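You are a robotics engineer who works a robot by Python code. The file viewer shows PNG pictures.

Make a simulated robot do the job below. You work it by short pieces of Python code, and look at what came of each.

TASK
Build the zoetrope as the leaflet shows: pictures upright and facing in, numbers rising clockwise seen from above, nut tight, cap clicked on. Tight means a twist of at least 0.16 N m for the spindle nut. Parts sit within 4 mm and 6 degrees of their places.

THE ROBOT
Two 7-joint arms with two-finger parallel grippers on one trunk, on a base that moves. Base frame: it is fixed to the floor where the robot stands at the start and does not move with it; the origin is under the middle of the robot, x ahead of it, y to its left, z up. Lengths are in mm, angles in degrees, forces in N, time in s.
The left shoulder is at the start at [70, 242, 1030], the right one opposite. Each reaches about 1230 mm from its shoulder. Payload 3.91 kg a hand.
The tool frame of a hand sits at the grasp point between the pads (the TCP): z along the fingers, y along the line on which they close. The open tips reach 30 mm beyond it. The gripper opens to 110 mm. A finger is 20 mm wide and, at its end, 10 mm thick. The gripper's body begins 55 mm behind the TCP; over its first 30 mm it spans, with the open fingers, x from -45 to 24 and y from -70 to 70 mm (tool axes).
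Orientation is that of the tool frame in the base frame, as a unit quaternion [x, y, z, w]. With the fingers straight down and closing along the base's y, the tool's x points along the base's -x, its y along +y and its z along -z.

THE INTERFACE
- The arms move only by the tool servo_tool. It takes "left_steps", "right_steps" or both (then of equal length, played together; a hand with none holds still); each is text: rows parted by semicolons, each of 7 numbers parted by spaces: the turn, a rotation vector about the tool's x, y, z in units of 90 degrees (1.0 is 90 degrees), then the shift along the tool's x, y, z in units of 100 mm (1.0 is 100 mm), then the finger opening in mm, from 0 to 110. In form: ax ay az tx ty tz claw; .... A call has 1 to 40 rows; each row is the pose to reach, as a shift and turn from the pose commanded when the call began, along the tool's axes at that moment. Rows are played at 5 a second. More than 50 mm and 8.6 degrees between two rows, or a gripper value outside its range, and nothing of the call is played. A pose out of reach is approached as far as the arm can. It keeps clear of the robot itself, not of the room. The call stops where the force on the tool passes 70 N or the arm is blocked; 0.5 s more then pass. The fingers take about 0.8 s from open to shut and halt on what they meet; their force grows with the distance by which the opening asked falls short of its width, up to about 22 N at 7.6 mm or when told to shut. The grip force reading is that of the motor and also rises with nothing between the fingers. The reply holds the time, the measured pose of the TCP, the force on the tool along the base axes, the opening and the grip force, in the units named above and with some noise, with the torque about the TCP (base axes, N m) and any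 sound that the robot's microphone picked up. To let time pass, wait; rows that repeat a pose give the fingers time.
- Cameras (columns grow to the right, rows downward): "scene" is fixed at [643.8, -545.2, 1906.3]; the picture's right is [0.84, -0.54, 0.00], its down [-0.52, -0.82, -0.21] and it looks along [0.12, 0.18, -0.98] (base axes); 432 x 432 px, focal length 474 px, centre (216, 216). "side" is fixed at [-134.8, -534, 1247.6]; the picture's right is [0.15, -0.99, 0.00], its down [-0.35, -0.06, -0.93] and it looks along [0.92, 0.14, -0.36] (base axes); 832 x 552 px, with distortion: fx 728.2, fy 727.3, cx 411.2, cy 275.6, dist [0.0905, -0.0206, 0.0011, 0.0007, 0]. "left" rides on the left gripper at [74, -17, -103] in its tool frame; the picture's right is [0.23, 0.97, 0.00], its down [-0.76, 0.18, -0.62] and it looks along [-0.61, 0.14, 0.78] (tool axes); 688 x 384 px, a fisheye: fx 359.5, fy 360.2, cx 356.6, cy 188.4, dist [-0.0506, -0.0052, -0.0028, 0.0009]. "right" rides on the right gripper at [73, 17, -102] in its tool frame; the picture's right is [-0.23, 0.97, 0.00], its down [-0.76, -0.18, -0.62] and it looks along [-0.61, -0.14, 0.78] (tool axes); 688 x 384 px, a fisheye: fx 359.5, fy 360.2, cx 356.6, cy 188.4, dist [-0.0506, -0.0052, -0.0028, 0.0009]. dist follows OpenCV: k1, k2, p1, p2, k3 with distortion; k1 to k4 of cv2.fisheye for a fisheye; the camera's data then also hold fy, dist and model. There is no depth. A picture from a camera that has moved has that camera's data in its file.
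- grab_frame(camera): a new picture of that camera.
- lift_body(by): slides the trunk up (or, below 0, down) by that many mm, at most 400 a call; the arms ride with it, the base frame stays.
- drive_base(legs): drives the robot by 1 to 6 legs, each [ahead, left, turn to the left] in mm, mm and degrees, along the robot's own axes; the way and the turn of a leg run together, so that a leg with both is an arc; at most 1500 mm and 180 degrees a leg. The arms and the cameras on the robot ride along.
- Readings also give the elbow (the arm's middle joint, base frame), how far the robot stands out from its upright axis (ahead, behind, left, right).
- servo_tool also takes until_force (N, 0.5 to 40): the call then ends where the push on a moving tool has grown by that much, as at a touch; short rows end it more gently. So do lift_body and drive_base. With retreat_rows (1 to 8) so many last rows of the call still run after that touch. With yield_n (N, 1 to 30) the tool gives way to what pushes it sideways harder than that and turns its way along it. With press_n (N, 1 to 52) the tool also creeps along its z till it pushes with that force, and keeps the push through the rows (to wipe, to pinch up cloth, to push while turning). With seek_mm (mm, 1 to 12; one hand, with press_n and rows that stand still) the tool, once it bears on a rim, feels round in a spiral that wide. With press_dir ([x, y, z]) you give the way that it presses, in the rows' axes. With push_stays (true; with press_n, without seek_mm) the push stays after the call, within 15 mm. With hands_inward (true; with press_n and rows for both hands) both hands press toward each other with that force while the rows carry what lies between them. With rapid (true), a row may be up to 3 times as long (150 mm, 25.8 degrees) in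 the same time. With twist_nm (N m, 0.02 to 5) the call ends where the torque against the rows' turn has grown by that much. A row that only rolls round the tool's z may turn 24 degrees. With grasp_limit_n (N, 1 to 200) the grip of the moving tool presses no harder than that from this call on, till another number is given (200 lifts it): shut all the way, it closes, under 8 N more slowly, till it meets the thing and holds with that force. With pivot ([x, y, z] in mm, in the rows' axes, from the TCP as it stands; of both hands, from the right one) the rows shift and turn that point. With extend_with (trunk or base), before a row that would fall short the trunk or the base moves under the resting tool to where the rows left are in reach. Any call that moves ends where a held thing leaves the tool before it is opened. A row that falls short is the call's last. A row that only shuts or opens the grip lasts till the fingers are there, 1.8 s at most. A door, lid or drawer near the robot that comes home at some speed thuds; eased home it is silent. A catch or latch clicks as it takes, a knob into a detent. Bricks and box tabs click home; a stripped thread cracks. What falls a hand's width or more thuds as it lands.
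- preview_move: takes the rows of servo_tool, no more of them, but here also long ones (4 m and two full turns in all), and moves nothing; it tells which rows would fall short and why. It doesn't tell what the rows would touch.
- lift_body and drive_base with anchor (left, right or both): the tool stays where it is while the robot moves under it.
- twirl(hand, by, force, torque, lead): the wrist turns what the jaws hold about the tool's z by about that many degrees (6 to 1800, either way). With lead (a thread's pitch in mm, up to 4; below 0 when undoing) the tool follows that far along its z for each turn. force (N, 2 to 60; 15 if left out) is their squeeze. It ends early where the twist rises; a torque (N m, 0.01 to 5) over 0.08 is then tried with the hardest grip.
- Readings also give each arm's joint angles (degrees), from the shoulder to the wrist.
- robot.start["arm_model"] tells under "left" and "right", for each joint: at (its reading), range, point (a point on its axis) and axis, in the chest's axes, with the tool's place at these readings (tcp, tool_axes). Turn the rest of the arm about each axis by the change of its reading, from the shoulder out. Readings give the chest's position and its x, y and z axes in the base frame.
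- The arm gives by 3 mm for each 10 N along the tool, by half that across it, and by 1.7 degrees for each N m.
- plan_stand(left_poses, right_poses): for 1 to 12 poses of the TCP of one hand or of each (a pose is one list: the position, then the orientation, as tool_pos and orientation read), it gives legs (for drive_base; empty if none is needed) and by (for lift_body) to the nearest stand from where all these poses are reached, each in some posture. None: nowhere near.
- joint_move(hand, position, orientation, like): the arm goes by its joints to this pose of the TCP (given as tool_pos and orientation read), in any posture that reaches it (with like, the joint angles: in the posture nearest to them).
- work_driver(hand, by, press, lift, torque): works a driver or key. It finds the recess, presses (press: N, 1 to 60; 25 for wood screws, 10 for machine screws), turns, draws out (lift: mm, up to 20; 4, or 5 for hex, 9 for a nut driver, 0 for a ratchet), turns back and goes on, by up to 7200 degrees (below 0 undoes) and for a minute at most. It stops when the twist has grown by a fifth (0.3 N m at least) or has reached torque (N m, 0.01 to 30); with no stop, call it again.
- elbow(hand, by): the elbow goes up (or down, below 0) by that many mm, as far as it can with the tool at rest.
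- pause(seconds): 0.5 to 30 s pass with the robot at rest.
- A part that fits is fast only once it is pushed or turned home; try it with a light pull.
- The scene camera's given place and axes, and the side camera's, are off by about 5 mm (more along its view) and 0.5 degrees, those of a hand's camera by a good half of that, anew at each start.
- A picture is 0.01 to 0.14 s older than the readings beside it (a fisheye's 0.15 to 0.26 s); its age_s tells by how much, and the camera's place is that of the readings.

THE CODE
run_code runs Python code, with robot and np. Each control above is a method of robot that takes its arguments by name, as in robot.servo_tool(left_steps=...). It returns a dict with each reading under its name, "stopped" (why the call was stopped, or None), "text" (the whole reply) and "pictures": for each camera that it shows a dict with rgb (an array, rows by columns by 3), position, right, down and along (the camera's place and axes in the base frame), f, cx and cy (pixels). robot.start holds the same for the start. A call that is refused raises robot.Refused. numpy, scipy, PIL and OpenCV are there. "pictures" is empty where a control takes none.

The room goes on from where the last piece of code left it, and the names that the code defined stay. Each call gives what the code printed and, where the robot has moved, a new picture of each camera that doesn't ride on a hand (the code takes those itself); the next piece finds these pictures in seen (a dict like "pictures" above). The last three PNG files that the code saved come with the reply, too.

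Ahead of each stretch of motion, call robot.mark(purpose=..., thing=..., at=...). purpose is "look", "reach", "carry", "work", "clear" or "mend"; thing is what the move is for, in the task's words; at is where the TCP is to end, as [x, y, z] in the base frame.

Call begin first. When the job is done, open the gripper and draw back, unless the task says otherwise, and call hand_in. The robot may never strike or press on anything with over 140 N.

Request:
begin()

```text
The code runs in /workdir/runs/start0.
time_s: 0.0
left_tool_pos: [905.5, -79.2, 1099.5]
left_orientation: [0.001, 1.0, 0.001, -0.001]
left_wrist_force: [0.5, 0.3, -0.1]
left_torque: [-0.03, 0.0, 0.01]
left_width: 109.9
left_grip_force: 0.1
left_joint angles: [101.5, 9.8, -77.8, 63.7, -86.1, 107.2, -124.3]
left_elbow: [596.4, 299.8, 1144.4]
right_tool_pos: [569.4, -709.1, 1027.2]
right_orientation: [0.002, 1.0, 0.0, 0.001]
right_wrist_force: [0.0, 0.1, 0.7]
right_torque: [-0.02, -0.01, 0.01]
right_width: 109.9
right_grip_force: 0.0
right_joint angles: [13.6, 86.9, 11.0, 104.0, 92.7, -114.2, 14.7]
right_elbow: [109.1, -780.7, 1018.8]
trunk travel left (down, up): [-475.0, 465.0]
robot x, y, heading: [-0.4, 1.2, -0.0]
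stands out: [969.0, 270.0, 386.0, 863.0]
chest position: [9.3, -5.6, 1028.7]
chest axes: [[1.0, 0.0, -0.0088], [0.0, 1.0, 0.005], [0.0088, -0.005, 0.9999]]
at 0 s; pictures: scene, side
```

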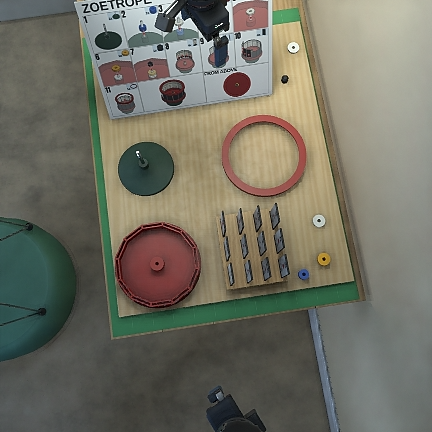

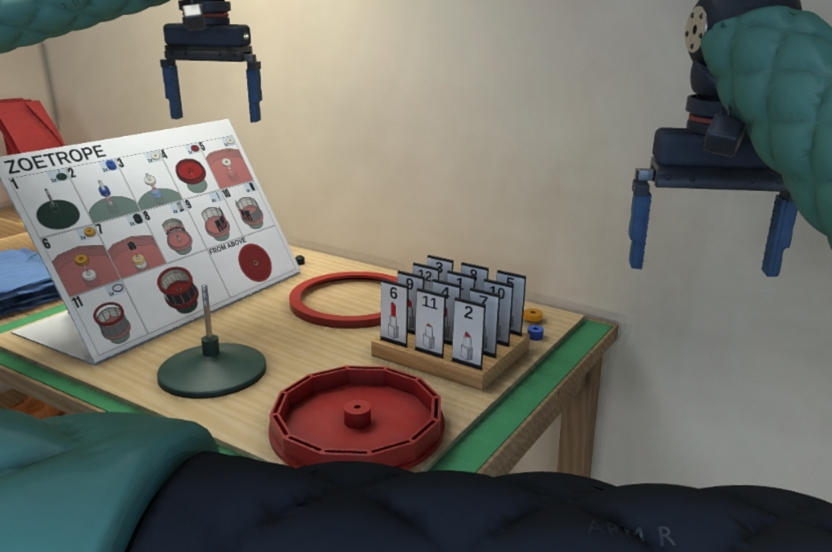

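```python
import cv2, os
from PIL import Image
print(robot.start.keys())
print(robot.start['arm_model'])
P={}
for c in ['scene','side','left','right']:
    r=robot.grab_frame(camera=c)
    P[c]=r['pictures'][c]
    print(c,{k:v for k,v in P[c].items() if k!='rgb'})
def save(name,img,scale=1,box=None):
    if box is not None:
        img=img[box[1]:box[3],box[0]:box[2]]
    im=cv2.resize(img,None,fx=scale,fy=scale,interpolation=cv2.INTER_CUBIC)
    Image.fromarray(im).save(name)
save('a.png',P['side']['rgb'],4,(0,110,320,380))
save('b.png',P['left']['rgb'],2)
save('c.png',P['right']['rgb'],2)
print(os.getcwd())
```

```text
dict_keys(['stopped', 'text', 'time_s', 'left_tool_pos', 'left_orientation', 'left_wrist_force', 'left_torque', 'left_width', 'left_grip_force', 'left_joint angles', 'left_elbow', 'right_tool_pos', 'right_orientation', 'right_wrist_force', 'right_torque', 'right_width', 'right_grip_force', 'right_joint angles', 'right_elbow', 'trunk travel left (down, up)', 'robot x, y, heading', 'stands out', 'chest position', 'chest axes', 'pictures', 'arm_model'])
{'left': {'at': [101.53, 9.85, -77.82, 63.71, -86.06, 107.17, -124.34], 'range': [[-66.0, 170.0], [-23.0, 147.0], [-147.0, 147.0], [2.0, 144.0], [-164.0, 164.0], [-115.0, 115.0], [-172.0, 172.0]], 'point': [[61.0, 161.0, 0.5], [61.0, 247.7, 0.0], [217.3, 275.6, 33.2], [586.5, 305.0, 119.8], [701.9, 200.9, 172.3], [883.1, -66.0, 277.9], [884.1, -66.4, 222.9]], 'axis': [[0.0, -1.0, 0.005], [-0.2085, 0.0049, 0.978], [-0.9636, -0.172, -0.2046], [0.2391, -0.2126, -0.9474], [-0.5339, 0.7862, -0.3111], [0.8256, 0.5642, 0.0091], [-0.0169, 0.0086, 0.9998]], 'slides': [False, False, False, False, False, False, False], 'tcp': [886.4, -67.6, 87.9], 'tool_axes': [[-0.9999, -0.0002, -0.0169], [-0.0001, 1.0, -0.0086], [0.0169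, -0.0086, -0.9998]]}, 'right': {'at': [13.59, 86.85, 10.99, 103.99, 92.65, -114.22, 14.75], 'range': [[-66.0, 170.0], [-23.0, 147.0], [-147.0, 147.0], [2.0, 144.0], [-164.0, 164.0], [-115.0, 115.0], [-172.0, 172.0]], 'point': [[60.9, -150.7, 2.0], [60.9, -237.3, 2.5], [63.1, -399.4, -5.3], [101.8, -777.7, -7.9], [250.3, -776.5, 61.7], [547.5, -697.3, 205.3], [548.4, -697.8, 150.3]], 'axis': [[0.0, -1.0, 0.005], [-0.9699, -0.0012, -0.2435], [0.0133, -0.9987, -0.0483], [-0.4236, -0.0494, 0.9045], [0.8756, 0.2334, 0.4229], [0.2513, -0.9678, 0.0137], [0.0169, -0.0097, -0.9998]], 'slides': [False, False, False, False, False, False, False], 'tcp': [550.7, -699.1, 15.3], 'tool_axes': [[-0.9999, 0.0031, -0.017], [0.0033, 0.9999, -0.0097], [0.0169, -0.0097, -0.9998]]}}
scene {'position': array([ 643.8, -545.2, 1906.3]), 'right': array([ 0.8437, -0.5367,  0.    ]), 'down': array([-0.5242, -0.824 , -0.2148]), 'along': array([ 0.1153,  0.1813, -0.9766]), 'f': 473.8, 'cx': 216.0, 'cy': 216.0, 'age_s': 0.047}
side {'position': array([-134.8, -534. , 1247.6]), 'right': array([ 0.1547, -0.988 ,  0.    ]), 'down': array([-0.3516, -0.055 , -0.9345]), 'along': array([ 0.9233,  0.1445, -0.3559]), 'f': 728.2, 'cx': 411.2, 'cy': 275.6, 'fy': 727.3, 'dist': array([ 0.0905, -0.0206,  0.0011,  0.0007,  0.    ]), 'model': 'radial', 'age_s': 0.098}
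left {'position': array([ 831.3,  -96.4, 1202.9]), 'right': array([-2.258e-01,  9.742e-01,  1.000e-04]), 'down': array([0.7622, 0.1765, 0.6229]), 'along': array([ 0.6068,  0.1407, -0.7823]), 'f': 359.5, 'cx': 356.6, 'cy': 188.4, 'fy': 360.2, 'dist': array([-0.0506, -0.0052, -0.0028,  0.0009]), 'model': 'fisheye', 'age_s': 0.236}
right {'position': array([ 495.2, -692.2, 1130.1]), 'right': array([0.23  , 0.9732, 0.0015]), 'down': array([ 0.7622, -0.1811,  0.6215]), 'along': array([ 0.6052, -0.1418, -0.7834]), 'f': 359.5, 'cx': 356.6, 'cy': 188.4, 'fy': 360.2, 'dist': array([-0.0506, -0.0052, -0.0028,  0.0009]), 'model': 'fisheye', 'age_s': 0.205}
/workdir/runs/start0
at 0 s; pictures: a.png, b.png, c.png
```

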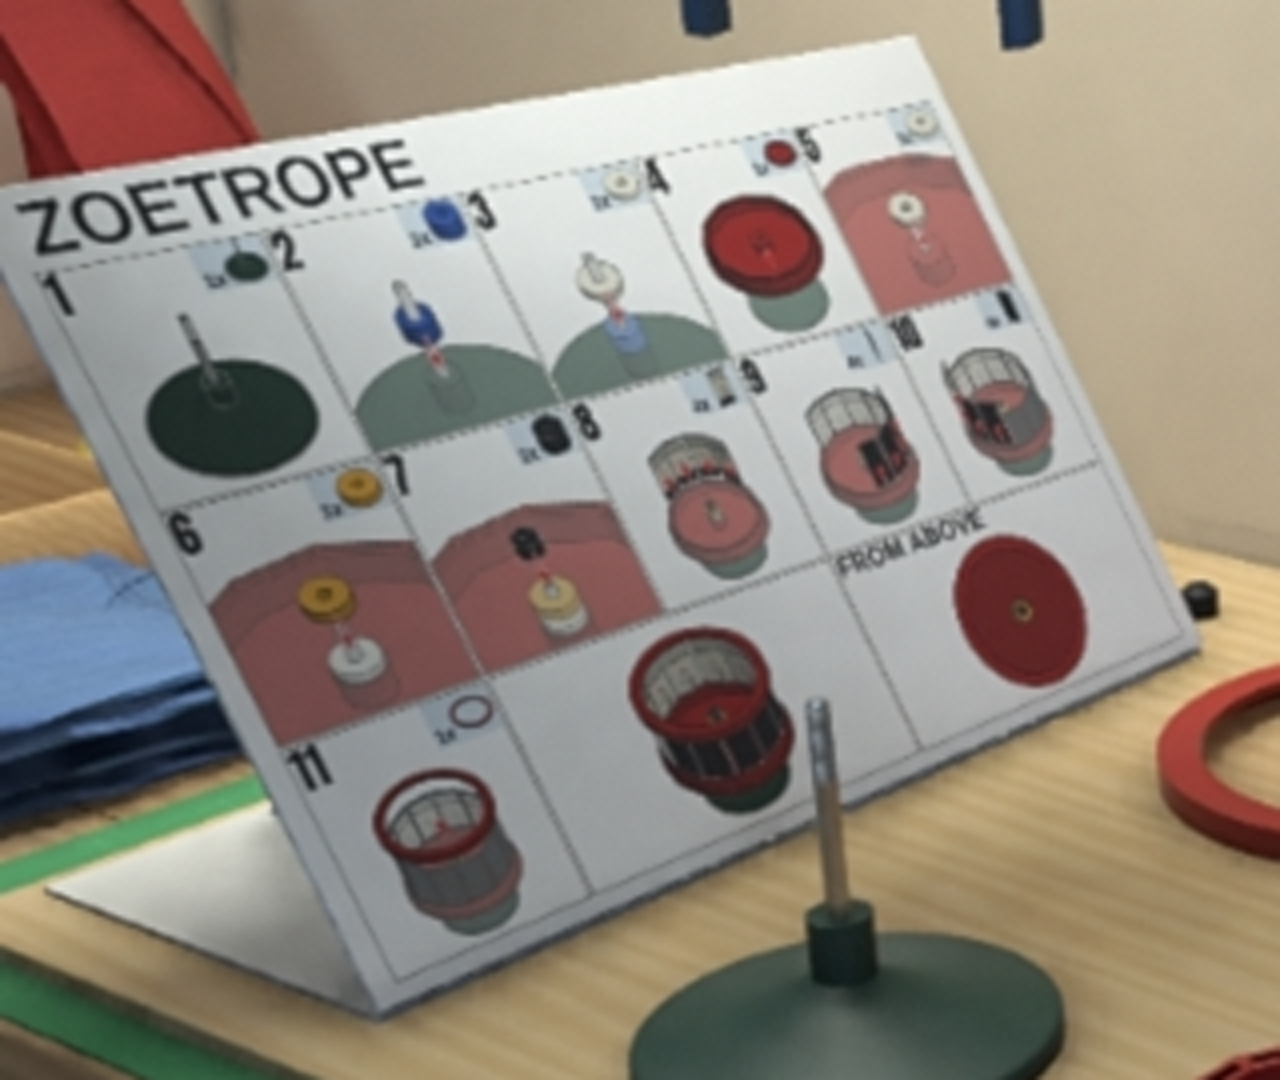

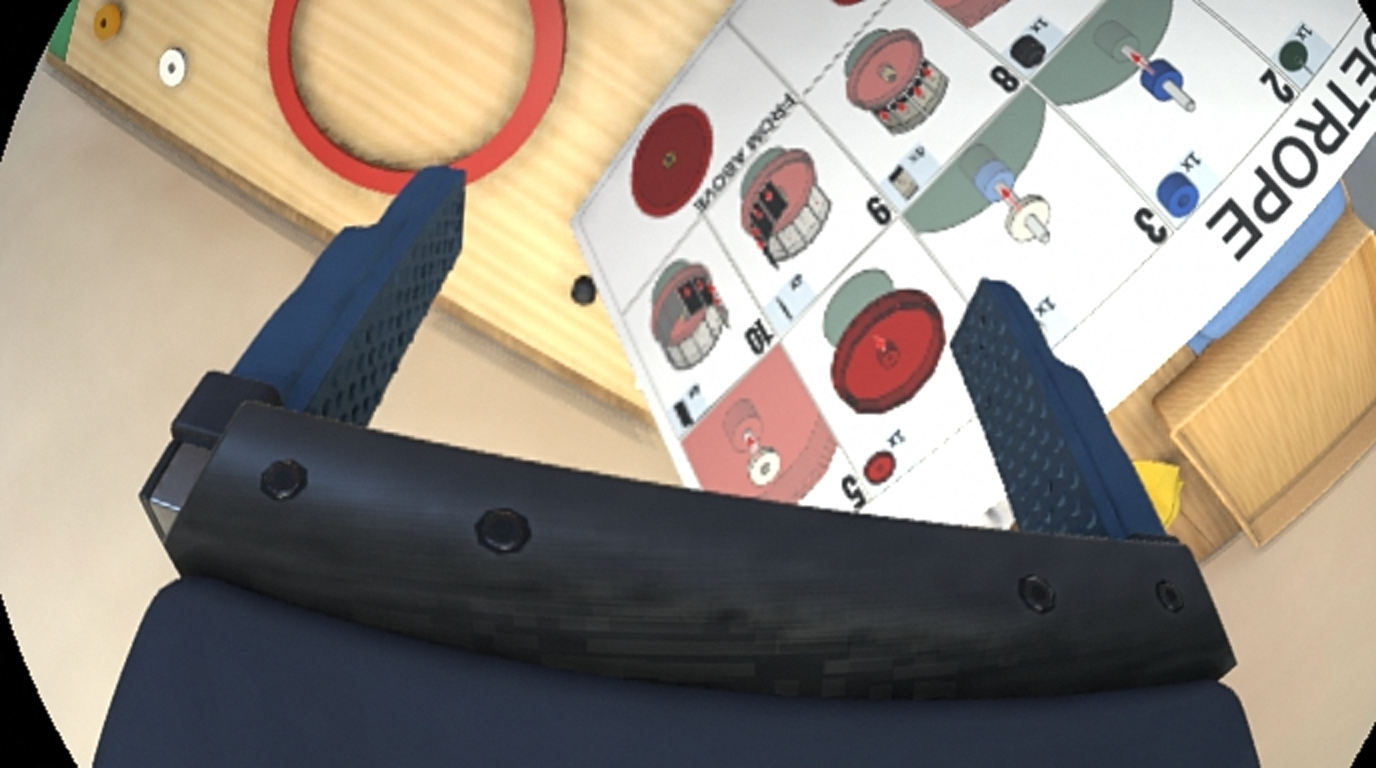

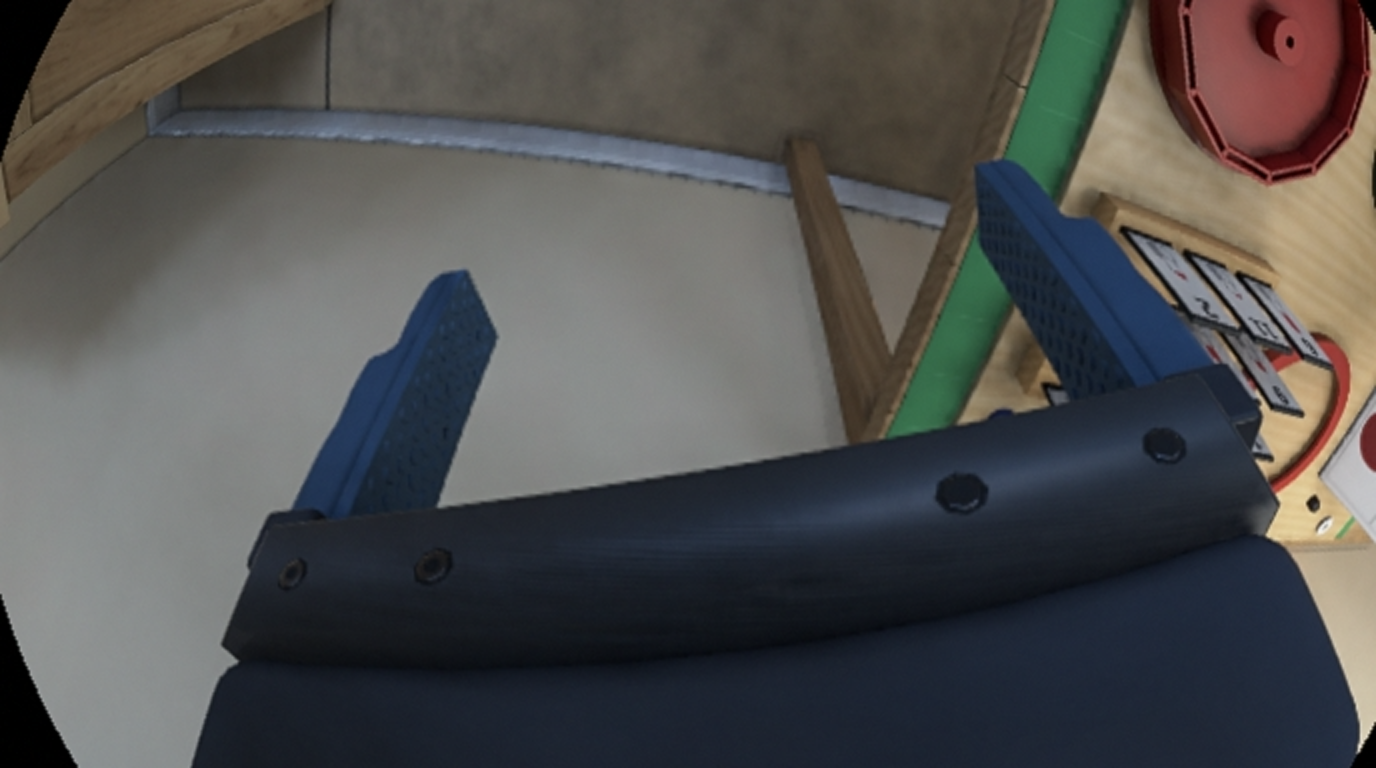

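```python
def grab(c,n=1):
    ims=[]
    for i in range(n):
        p=robot.grab_frame(camera=c)['pictures'][c]
        ims.append(p['rgb'].astype(np.float32))
    p=dict(p); p['rgb']=np.clip(np.mean(ims,0)+0.5,0,255).astype(np.uint8)
    return p
for c in ['scene','side','left','right']:
    P[c]=grab(c,6)
P0=dict(P)
def zoom(name,img,box,scale,grid=10):
    x0,y0,x1,y1=box
    im=cv2.resize(img[y0:y1,x0:x1],None,fx=scale,fy=scale,interpolation=cv2.INTER_CUBIC).copy()
    if grid:
        for x in range((x0//grid+1)*grid,x1,grid):
            X=int((x-x0+0.5)*scale)
            cv2.line(im,(X,0),(X,8),(255,255,0),1)
            if x%(grid*2)==0: cv2.putText(im,str(x),(X-14,22),cv2.FONT_HERSHEY_SIMPLEX,0.45,(0,255,255),1)
        for y in range((y0//grid+1)*grid,y1,grid):
            Y=int((y-y0+0.5)*scale)
            cv2.line(im,(0,Y),(8,Y),(255,255,0),1)
            if y%(grid*2)==0: cv2.putText(im,str(y),(10,Y+5),cv2.FONT_HERSHEY_SIMPLEX,0.45,(0,255,255),1)
    if name: Image.fromarray(im).save(name)
    return im
zoom('a.png',P['scene']['rgb'],(100,20,360,330),4)
zoom('b.png',P['side']['rgb'],(350,230,570,400),6)
zoom('c.png',P['side']['rgb'],(140,270,460,480),4)
```

```text
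at 0 s; pictures: a.png, b.png, c.png
```

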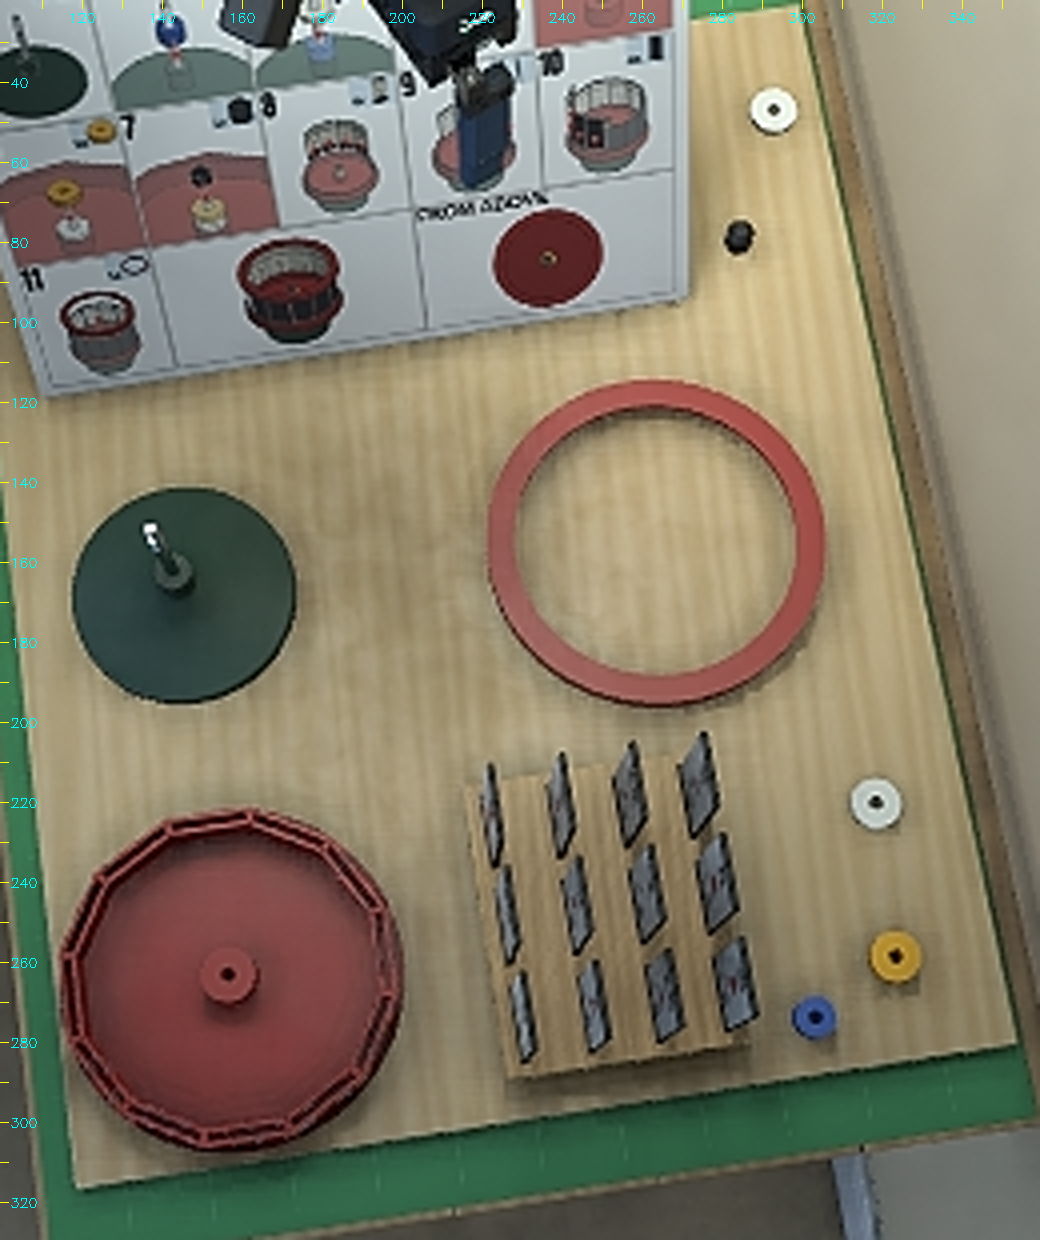

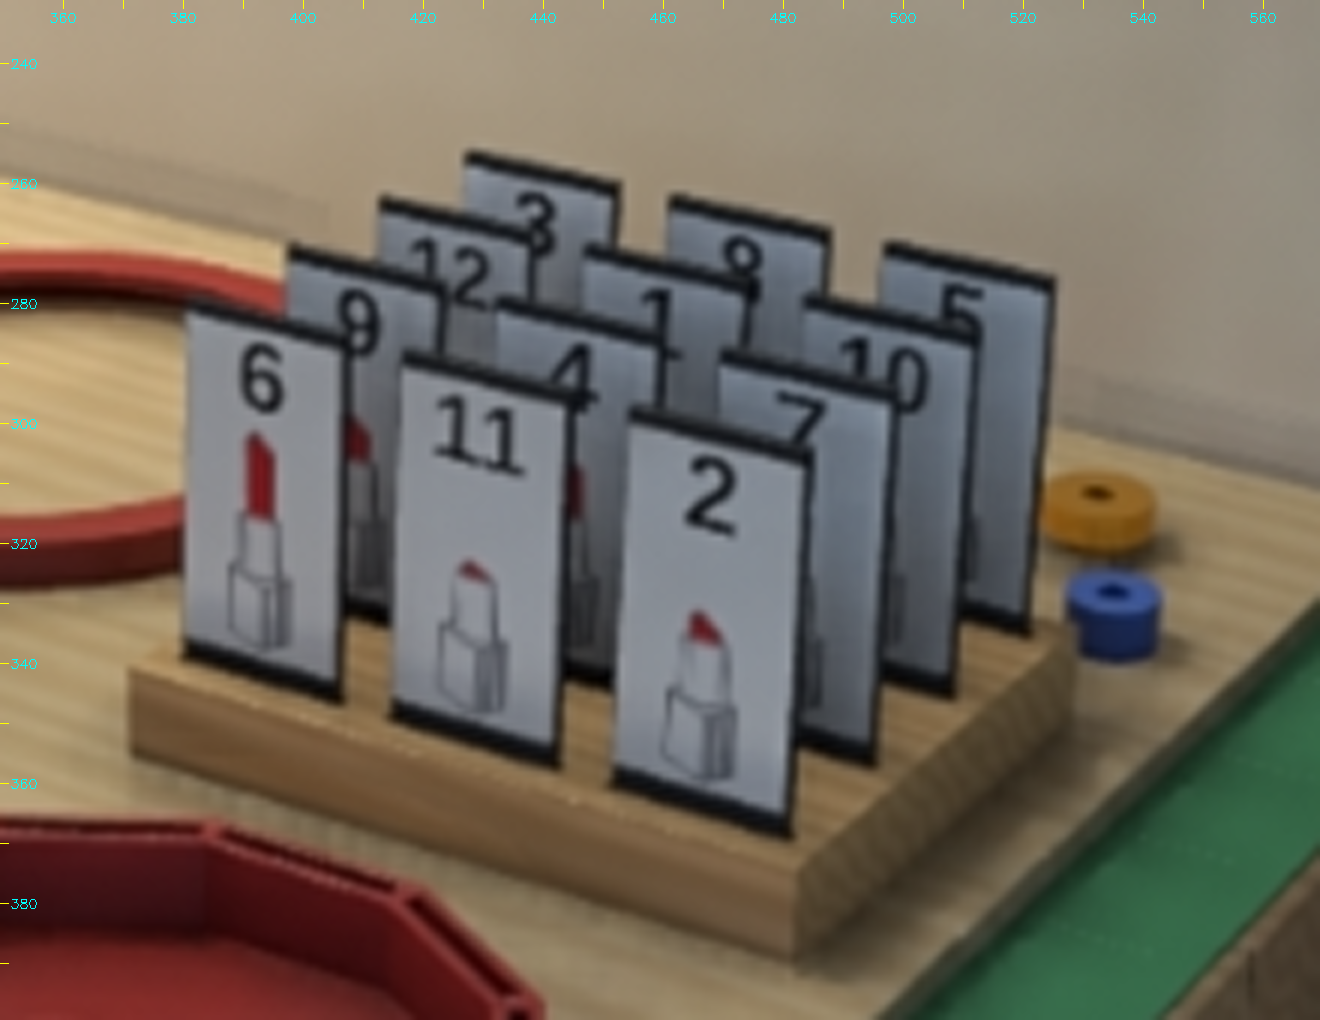

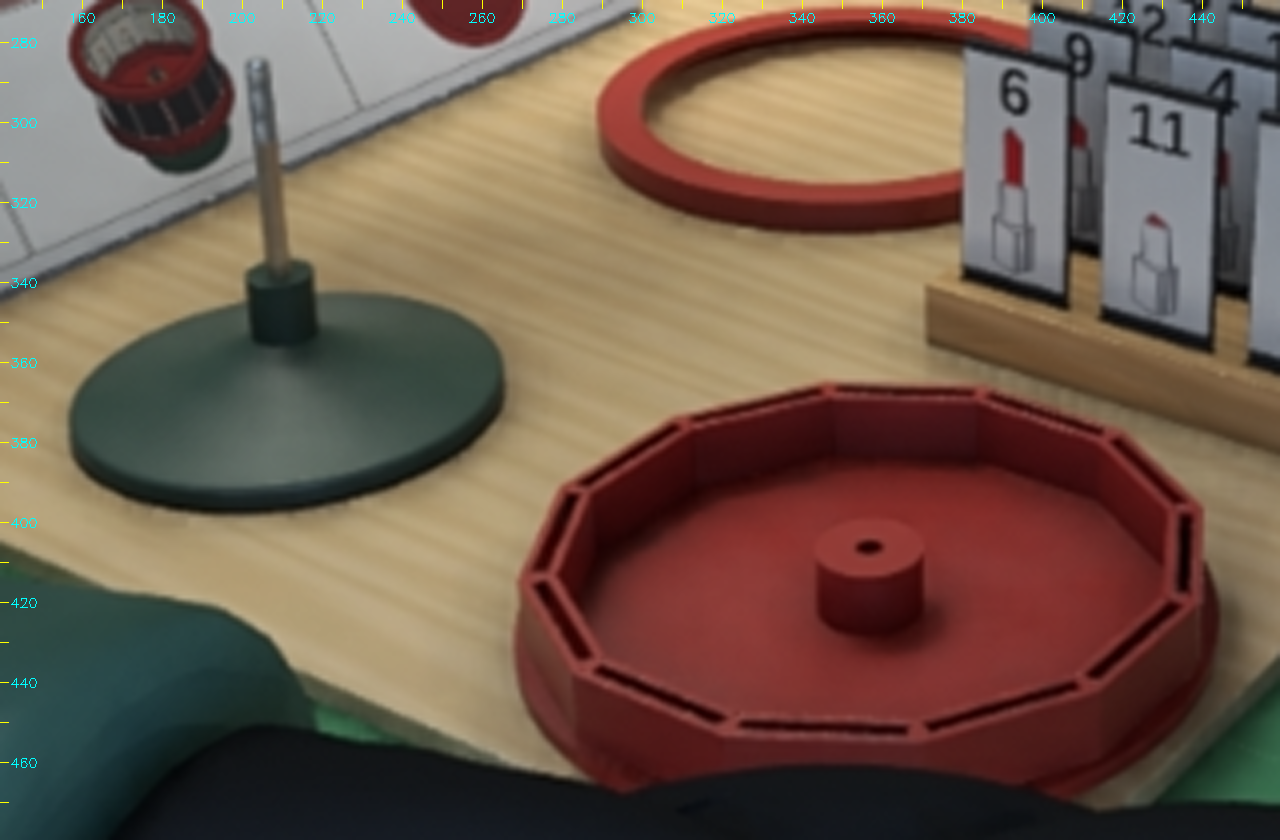

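```python
from scipy.spatial.transform import Rotation as Rot
from scipy.optimize import least_squares
np.set_printoptions(precision=2,suppress=True,linewidth=150)
def camR(p):
    M=np.array([p['right'],p['down'],p['along']]).T
    u,s,vt=np.linalg.svd(M); return u@vt
def Kof(p): return np.array([[p['f'],0,p['cx']],[0,p.get('fy',p['f']),p['cy']],[0,0,1.]])
def ray(p,uv):
    uv=np.array(uv,float).reshape(-1,1,2); K=Kof(p)
    m=p.get('model')
    if m=='fisheye':
        xd=(uv[:,0,0]-K[0,2])/K[0,0]; yd=(uv[:,0,1]-K[1,2])/K[1,1]
        td=np.hypot(xd,yd); t=td.copy(); k=p['dist']
        for i in range(20):
            f=t*(1+k[0]*t**2+k[1]*t**4+k[2]*t**6+k[3]*t**8)-td
            df=1+3*k[0]*t**2+5*k[1]*t**4+7*k[2]*t**6+9*k[3]*t**8
            t=t-f/df
        s=np.sin(t)/np.maximum(td,1e-9)
        d=np.c_[xd*s,yd*s,np.cos(t)]
    else:
        n=cv2.undistortPoints(uv,K,np.array(p['dist']) if m=='radial' else None).reshape(-1,2)
        d=np.c_[n,np.ones(len(n))]
    d=d@camR(p).T; d/=np.linalg.norm(d,axis=1)[:,None]
    return d[0] if len(d)==1 else d
def proj(p,X):
    X=np.array(X,float); one=X.ndim==1; X=X.reshape(-1,3)
    c=(X-p['position'])@camR(p); K=Kof(p); m=p.get('model')
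    if m=='fisheye':
        r=np.hypot(c[:,0],c[:,1]); t=np.arctan2(r,c[:,2]); k=p['dist']
        td=t*(1+k[0]*t**2+k[1]*t**4+k[2]*t**6+k[3]*t**8)
        x=c[:,0]/np.maximum(r,1e-9)*td; y=c[:,1]/np.maximum(r,1e-9)*td
    else:
        x=c[:,0]/c[:,2]; y=c[:,1]/c[:,2]
        if m=='radial':
            k1,k2,p1,p2,k3=p['dist']; r2=x*x+y*y; f=1+k1*r2+k2*r2**2+k3*r2**3
            x,y=x*f+2*p1*x*y+p2*(r2+2*x*x), y*f+p1*(r2+2*y*y)+2*p2*x*y
    o=np.c_[K[0,0]*x+K[0,2],K[1,1]*y+K[1,2]]
    return o[0] if one else o
def onz(p,uv,z):
    d=ray(p,uv)
    if d.ndim==1: return p['position']+d*(z-p['position'][2])/d[2]
    return p['position']+d*((z-p['position'][2])/d[:,2])[:,None]
def tri(obs):
    A=np.zeros((3,3)); b=np.zeros(3)
    for p,uv in obs:
        d=ray(p,uv); M=np.eye(3)-np.outer(d,d); A+=M; b+=M@p['position']
    X=np.linalg.solve(A,b)
    return X,[np.round(proj(p,X)-np.array(uv),1) for p,uv in obs]
def z2p(X,Y,box,s): return (box[0]+X/s-0.5, box[1]+Y/s-0.5)
sc=lambda X,Y:(P0['scene'],z2p(X,Y,(100,20),4))
sb=lambda X,Y:(P0['side'],z2p(X,Y,(350,230),6))
sd=lambda X,Y:(P0['side'],z2p(X,Y,(140,270),4))
lf=lambda X,Y:(P0['left'],z2p(X,Y,(0,0),2))
rt=lambda X,Y:(P0['right'],z2p(X,Y,(0,0),2))
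sa=lambda X,Y:(P0['side'],z2p(X,Y,(0,110),4))
for n,o in dict(spindle_top=[sc(150,528),sd(258,63)],boss_top=[sc(173,572),sd(280,270)],hub=[sc(228,974),sd(869,547),rt(1290,42)],
  blue=[sc(815,1017),sb(1114,592)],nut=[sc(895,957),sb(1098,493),lf(103,22)],washer1=[sc(876,802),lf(172,68)],washer2=[sc(773,110),rt(1325,525)],
  cap=[sc(739,236),lf(583,290),sa(1201,597),rt(1314,504)],
  c6L=[sc(490,765),sb(187,300)],c6R=[sc(499,866),sb(350,340)],c2R=[sc(532,1060),sb(812,455)],c5R=[sc(759,1020),sb(1056,281)],c3L=[sc(705,733),sb(466,155)],
  rackFR=[sc(508,1078),sb(797,880)],rackFL=[sc(466,785),sb(130,668)],
  leafL=[sc(46,397),sa(381,1016)],leafR=[sc(688,298),sa(1199,650),lf(573,218)]).items():
    print(n,*tri(o))
```

```text
spindle_top [ 692.15 -136.12  899.24] [array([-0.7, -0.6]), array([1.5, 0.4])]
boss_top [ 693.09 -136.56  824.86] [array([-0.9, -0.8]), array([2.2, 0.5])]
hub [ 590.36 -357.68  797.76] [array([-2.7,  0.6]), array([1.4, 2.3]), array([0.8, 5.6])]
blue [ 874.97 -564.42  785.25] [array([-0.2, -0.3]), array([0.6, 0. ])]
nut [ 925.86 -560.31  790.04] [array([-3.1,  1.4]), array([ 0.7, -0.1]), array([-0.8,  4.7])]
washer1 [ 973.14 -478.5   780.5 ] [array([-2.7,  1.9]), array([-0.7,  5.1])]
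washer2 [1199.34  -49.45  762.62] [array([-1.2, -0.3]), array([-0.8,  0.8])]
cap [1113.07 -125.78  780.89] [array([-2.4,  2.7]), array([-0. ,  5.9]), array([0. , 3.6]), array([0.7, 2.7])]
c6L [ 781.58 -350.46  885.85] [array([-0.7, -0.8]), array([1.7, 0.3])]
c6R [ 754.49 -396.95  888.93] [array([-1.9, -2.4]), array([5. , 0.7])]
c2R [ 713.48 -498.1   885.98] [array([-0.8, -1.2]), array([2.5, 0.2])]
c5R [ 828.14 -546.54  884.84] [array([-0.6, -0.9]), array([1.6, 0.1])]
c3L [ 892.21 -399.54  885.69] [array([-0.5, -0.7]), array([1.3, 0.2])]
rackFR [ 702.54 -497.01  791.48] [array([-0.3, -0.5]), array([1.1, 0.1])]
rackFL [ 775.16 -336.3   794.52] [array([-0.5, -0.6]), array([1.4, 0.2])]
leafL [686.21  26.7  776.92] [array([-1. , -0.9]), array([2.6, 0.6])]
leafR [1060.91 -141.46  779.92] [array([-3.,  2.]), array([0.4, 0.9]), array([-1.3,  7.4])]
at 0 s; pictures: none, as the robot has not moved
```

```python
S=P0['scene']
for n,o in dict(fromabove=[sc(548,258),sa(1022,610),lf(670,160)],cap7=[sc(202,176),sa(526,542)],nut6=[sc(63,191),sa(325,597)],n8=[sc(268,106),sa(588,424),lf(1004,79)],n10=[sc(551,64),sa(904,333),lf(760,338)],
   ic5=[sa(779,153),lf(879,467)],w5=[sa(905,207),lf(764,468)]).items():
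    X,e=tri(o); print(n,X,e)
zb=775
brd=[onz(S,z2p(*q,(100,20),4),zb) for q in [(77,1188),(1017,1043),(797,8),(0,470)]]
print(np.array(brd))
U=brd[1]-brd[0]; U/=np.linalg.norm(U); print('U',U,np.degrees(np.arctan2(U[1],U[0])))
V=np.cross([0,0,1],U)
uv=lambda X:np.array([X@U,X@V,X[2]])
print([uv(b) for b in brd])
print('table',[uv(onz(S,q,768)) for q in [(112,338),(364,299),(305,0),(74,0)]])
print('skirting',[uv(onz(S,q,80)) for q in [(316,310),(337,430)]],[uv(onz(S,q,0)) for q in [(308,310),(327,430)]])
R_=P0['right']
print('skirt',[uv(onz(R_,z2p(*q,(0,0),2),0)) for q in [(330,110),(600,135),(940,203)]])
for n,X in dict(spindle=[692,-136,899],leafR=[1061,-141,780],leafL=[686,27,777],cap=[1113,-126,781],w2=onz(S,sc(773,110)[1],779),w1=[973,-478,780],blue=[875,-564,785],nut=[926,-560,790],hub=[590,-358,798],c5R=[828,-546,885]).items(): print(n,np.array(X),uv(np.array(X,float)))
zoom('a.png',P0['scene']['rgb'],(0,0,432,432),2.5,20)
zoom('b.png',P0['side']['rgb'],(0,0,832,552),1.6,20)
```

```text
fromabove [987.98 -87.59 823.09] [array([-2.5,  1.6]), array([0.1, 0.4]), array([-1.6,  6.5])]
cap7 [827.77  35.52 899.92] [array([-0.8, -0.7]), array([1.7, 0.5])]
nut6 [754.08  68.88 902.3 ] [array([-0.7, -0.6]), array([1.5, 0.5])]
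n8 [870.38  30.47 934.79] [array([-2.2,  1.2]), array([ 0.6, -0.3]), array([-1.7,  5.8])]
n10 [1021.85  -32.1   932.31] [array([-2.3,  1.2]), array([0.3, 1.3]), array([-2. ,  7.1])]
ic5 [1007.4     9.04 1012.79] [array([-0.4, -0. ]), array([-0.9,  0.1])]
w5 [1046.5   -25.53  983.28] [array([-0.8,  0.1]), array([-1.6,  0.4])]
[[ 456.68 -416.1   775.  ]
 [ 969.45 -642.51  775.  ]
 [1252.27   -3.    775.  ]
 [ 638.08   -3.31  775.  ]]
U [ 0.91 -0.4   0.  ] -23.82421147635041
[array([ 585.84, -196.17,  775.  ]), array([1146.37, -196.17,  775.  ]), array([1146.77,  503.09,  775.  ]), array([585.04, 254.71, 775.  ])]
table [array([ 563.7 , -242.28,  768.  ]), array([1163.1, -242.8,  768. ]), array([1178.15,  570.15,  768.  ]), array([553.73, 665.01, 768.  ])]
skirting [array([1188.69, -258.15,   80.  ]), array([1180.8 , -684.46,   80.  ])] [array([1174.09, -254.26,    0.  ]), array([1160.03, -698.36,    0.  ])]
skirt [array([ 1139.14, -1054.03,     0.  ]), array([1145.21, -546.84,    0.  ]), array([1152.33,   54.28,    0.  ])]
spindle [ 692 -136  899] [687.97 155.11 899.  ]
leafR [1061 -141  780] [1027.55  299.59  780.  ]
leafL [686  27 777] [616.64 301.8  777.  ]
cap [1113 -126  781] [1069.06  334.31  781.  ]
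w2 [1193.61  -58.89  779.  ] [1115.69  428.26  779.  ]
w1 [ 973 -478  780] [1083.17  -44.24  780.  ]
blue [ 875 -564  785] [1028.26 -162.5   785.  ]
nut [ 926 -560  790] [1073.3  -138.24  790.  ]
hub [ 590 -358  798] [684.33 -89.17 798.  ]
c5R [ 828 -546  885] [ 977.99 -165.02  885.  ]
at 0 s; pictures: a.png, b.png
```

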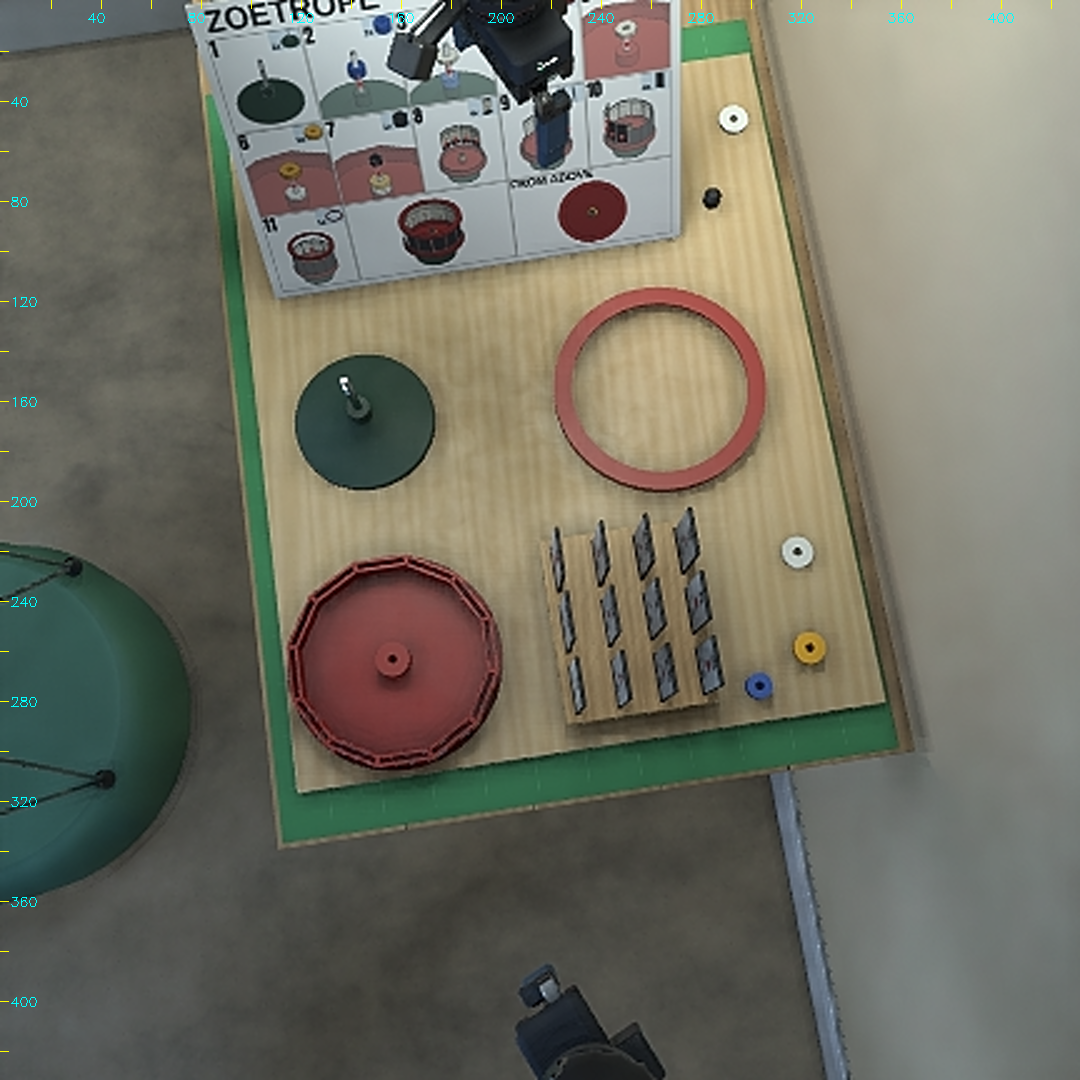

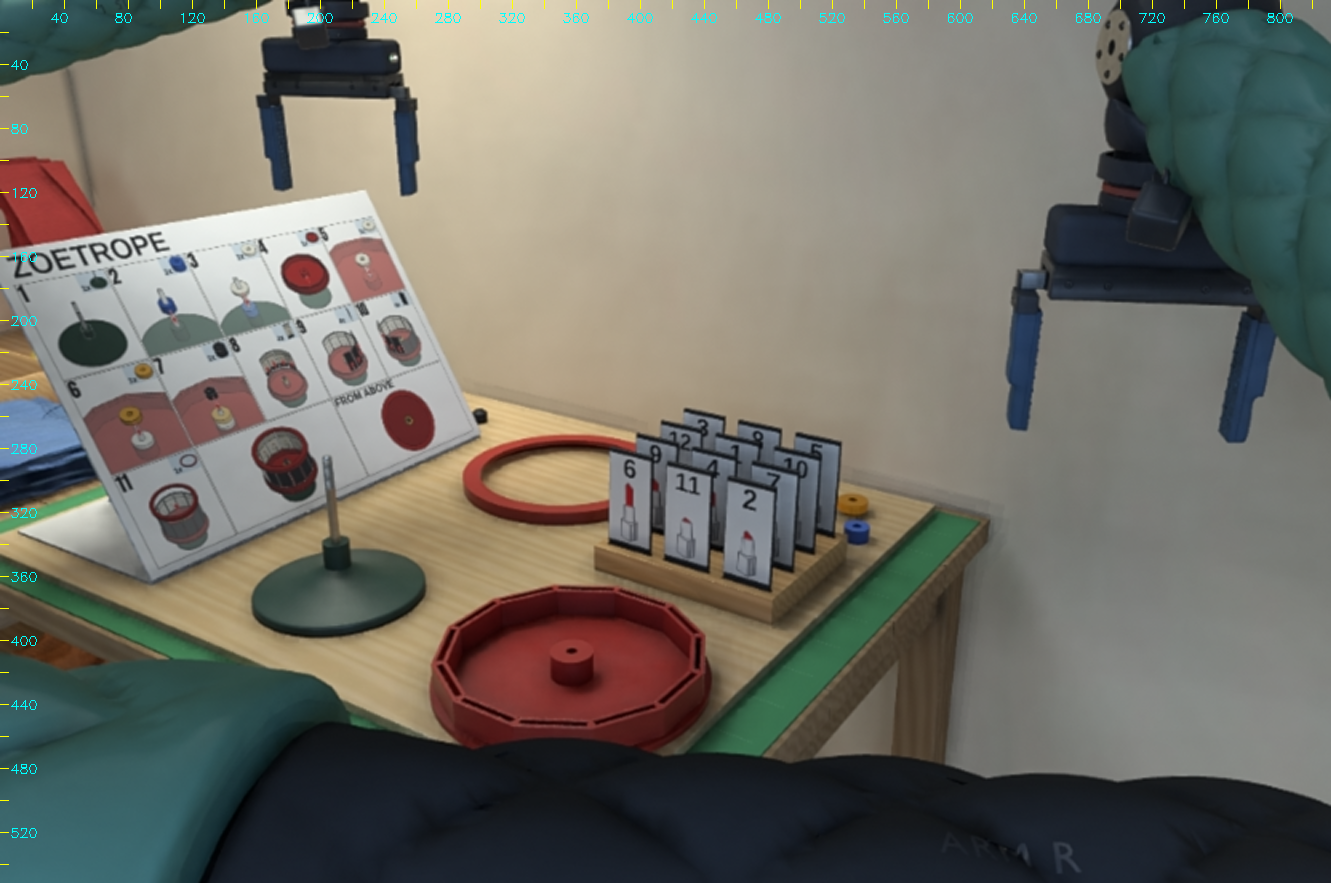

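```python
rs=[robot.grab_frame(camera='right') for i in range(6)]
print(rs[0].keys()); print(rs[0]['text'])
for r in rs: print(r.get('right_tool_pos'),r.get('right_orientation'),r['pictures']['right']['position'],r['pictures']['right']['along']*100)
st=robot.start
def pose(r,h='right'): return np.array(r[h+'_tool_pos'],float),Rot.from_quat(r[h+'_orientation']).as_matrix()
def overlay(p,box,s,pts,lines=(),grid=10,col=(255,0,255)):
    im=zoom(None,p['rgb'],box,s,grid)
    T=lambda X:tuple(np.round((proj(p,X)-np.array(box[:2])+0.5)*s).astype(int))
    for X in pts: cv2.circle(im,T(X),2,col,-1)
    for a,b in lines: cv2.line(im,T(a),T(b),(0,255,0),1)
    return im
def boxl(p,R,x,y,z):
    c=lambda i,j,k:p+R@np.array([x[i],y[j],z[k]])
    L=[]
    for i in (0,1):
        for j in (0,1): L+=[(c(i,j,0),c(i,j,1)),(c(i,0,j),c(i,1,j)),(c(0,i,j),c(1,i,j))]
    return L
pr,Rr=pose(st); pl,Rl=pose(st,'left')
a=overlay(P0['side'],(610,0,832,290),3,[pr,pr+Rr@[73,17,-102],pr+Rr@[0,0,-190]],boxl(pr,Rr,(-45,24),(-70,70),(-55,-85)))
b=overlay(P0['side'],(130,0,290,145),6,[pl,pl+Rl@[74,-17,-103]],boxl(pl,Rl,(-45,24),(-70,70),(-55,-85)))
Image.fromarray(np.hstack([a,b])).save('a.png')
a=overlay(P0['scene'],(190,372,290,432),8,[pr,pr+Rr@[73,17,-102]],boxl(pr,Rr,(-45,24),(-70,70),(-55,-85)))
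b=overlay(P0['scene'],(145,0,245,80),8,[pl,pl+Rl@[74,-17,-103]],boxl(pl,Rl,(-45,24),(-70,70),(-55,-85)))
Image.fromarray(np.vstack([a,b])).save('b.png')
tips=[pr+Rr@[x,y,30] for x in(-10,10) for y in (-65,-55,55,65)]
a=overlay(P0['right'],(170,110,280,220),7,tips); b=overlay(P0['right'],(460,60,570,170),7,tips)
Image.fromarray(np.hstack([a,b])).save('c.png')
```

```text
dict_keys(['stopped', 'text', 'taken', 'pictures'])
taken
None None [ 495.2 -692.2 1130.1] [ 60.52 -14.18 -78.34]
None None [ 495.2 -692.2 1130.1] [ 60.52 -14.18 -78.34]
None None [ 495.2 -692.2 1130.1] [ 60.52 -14.18 -78.34]
None None [ 495.2 -692.2 1130.1] [ 60.52 -14.18 -78.34]
None None [ 495.2 -692.2 1130.1] [ 60.52 -14.18 -78.34]
None None [ 495.2 -692.2 1130.1] [ 60.52 -14.18 -78.34]
at 0 s; pictures: a.png, b.png, c.png
```

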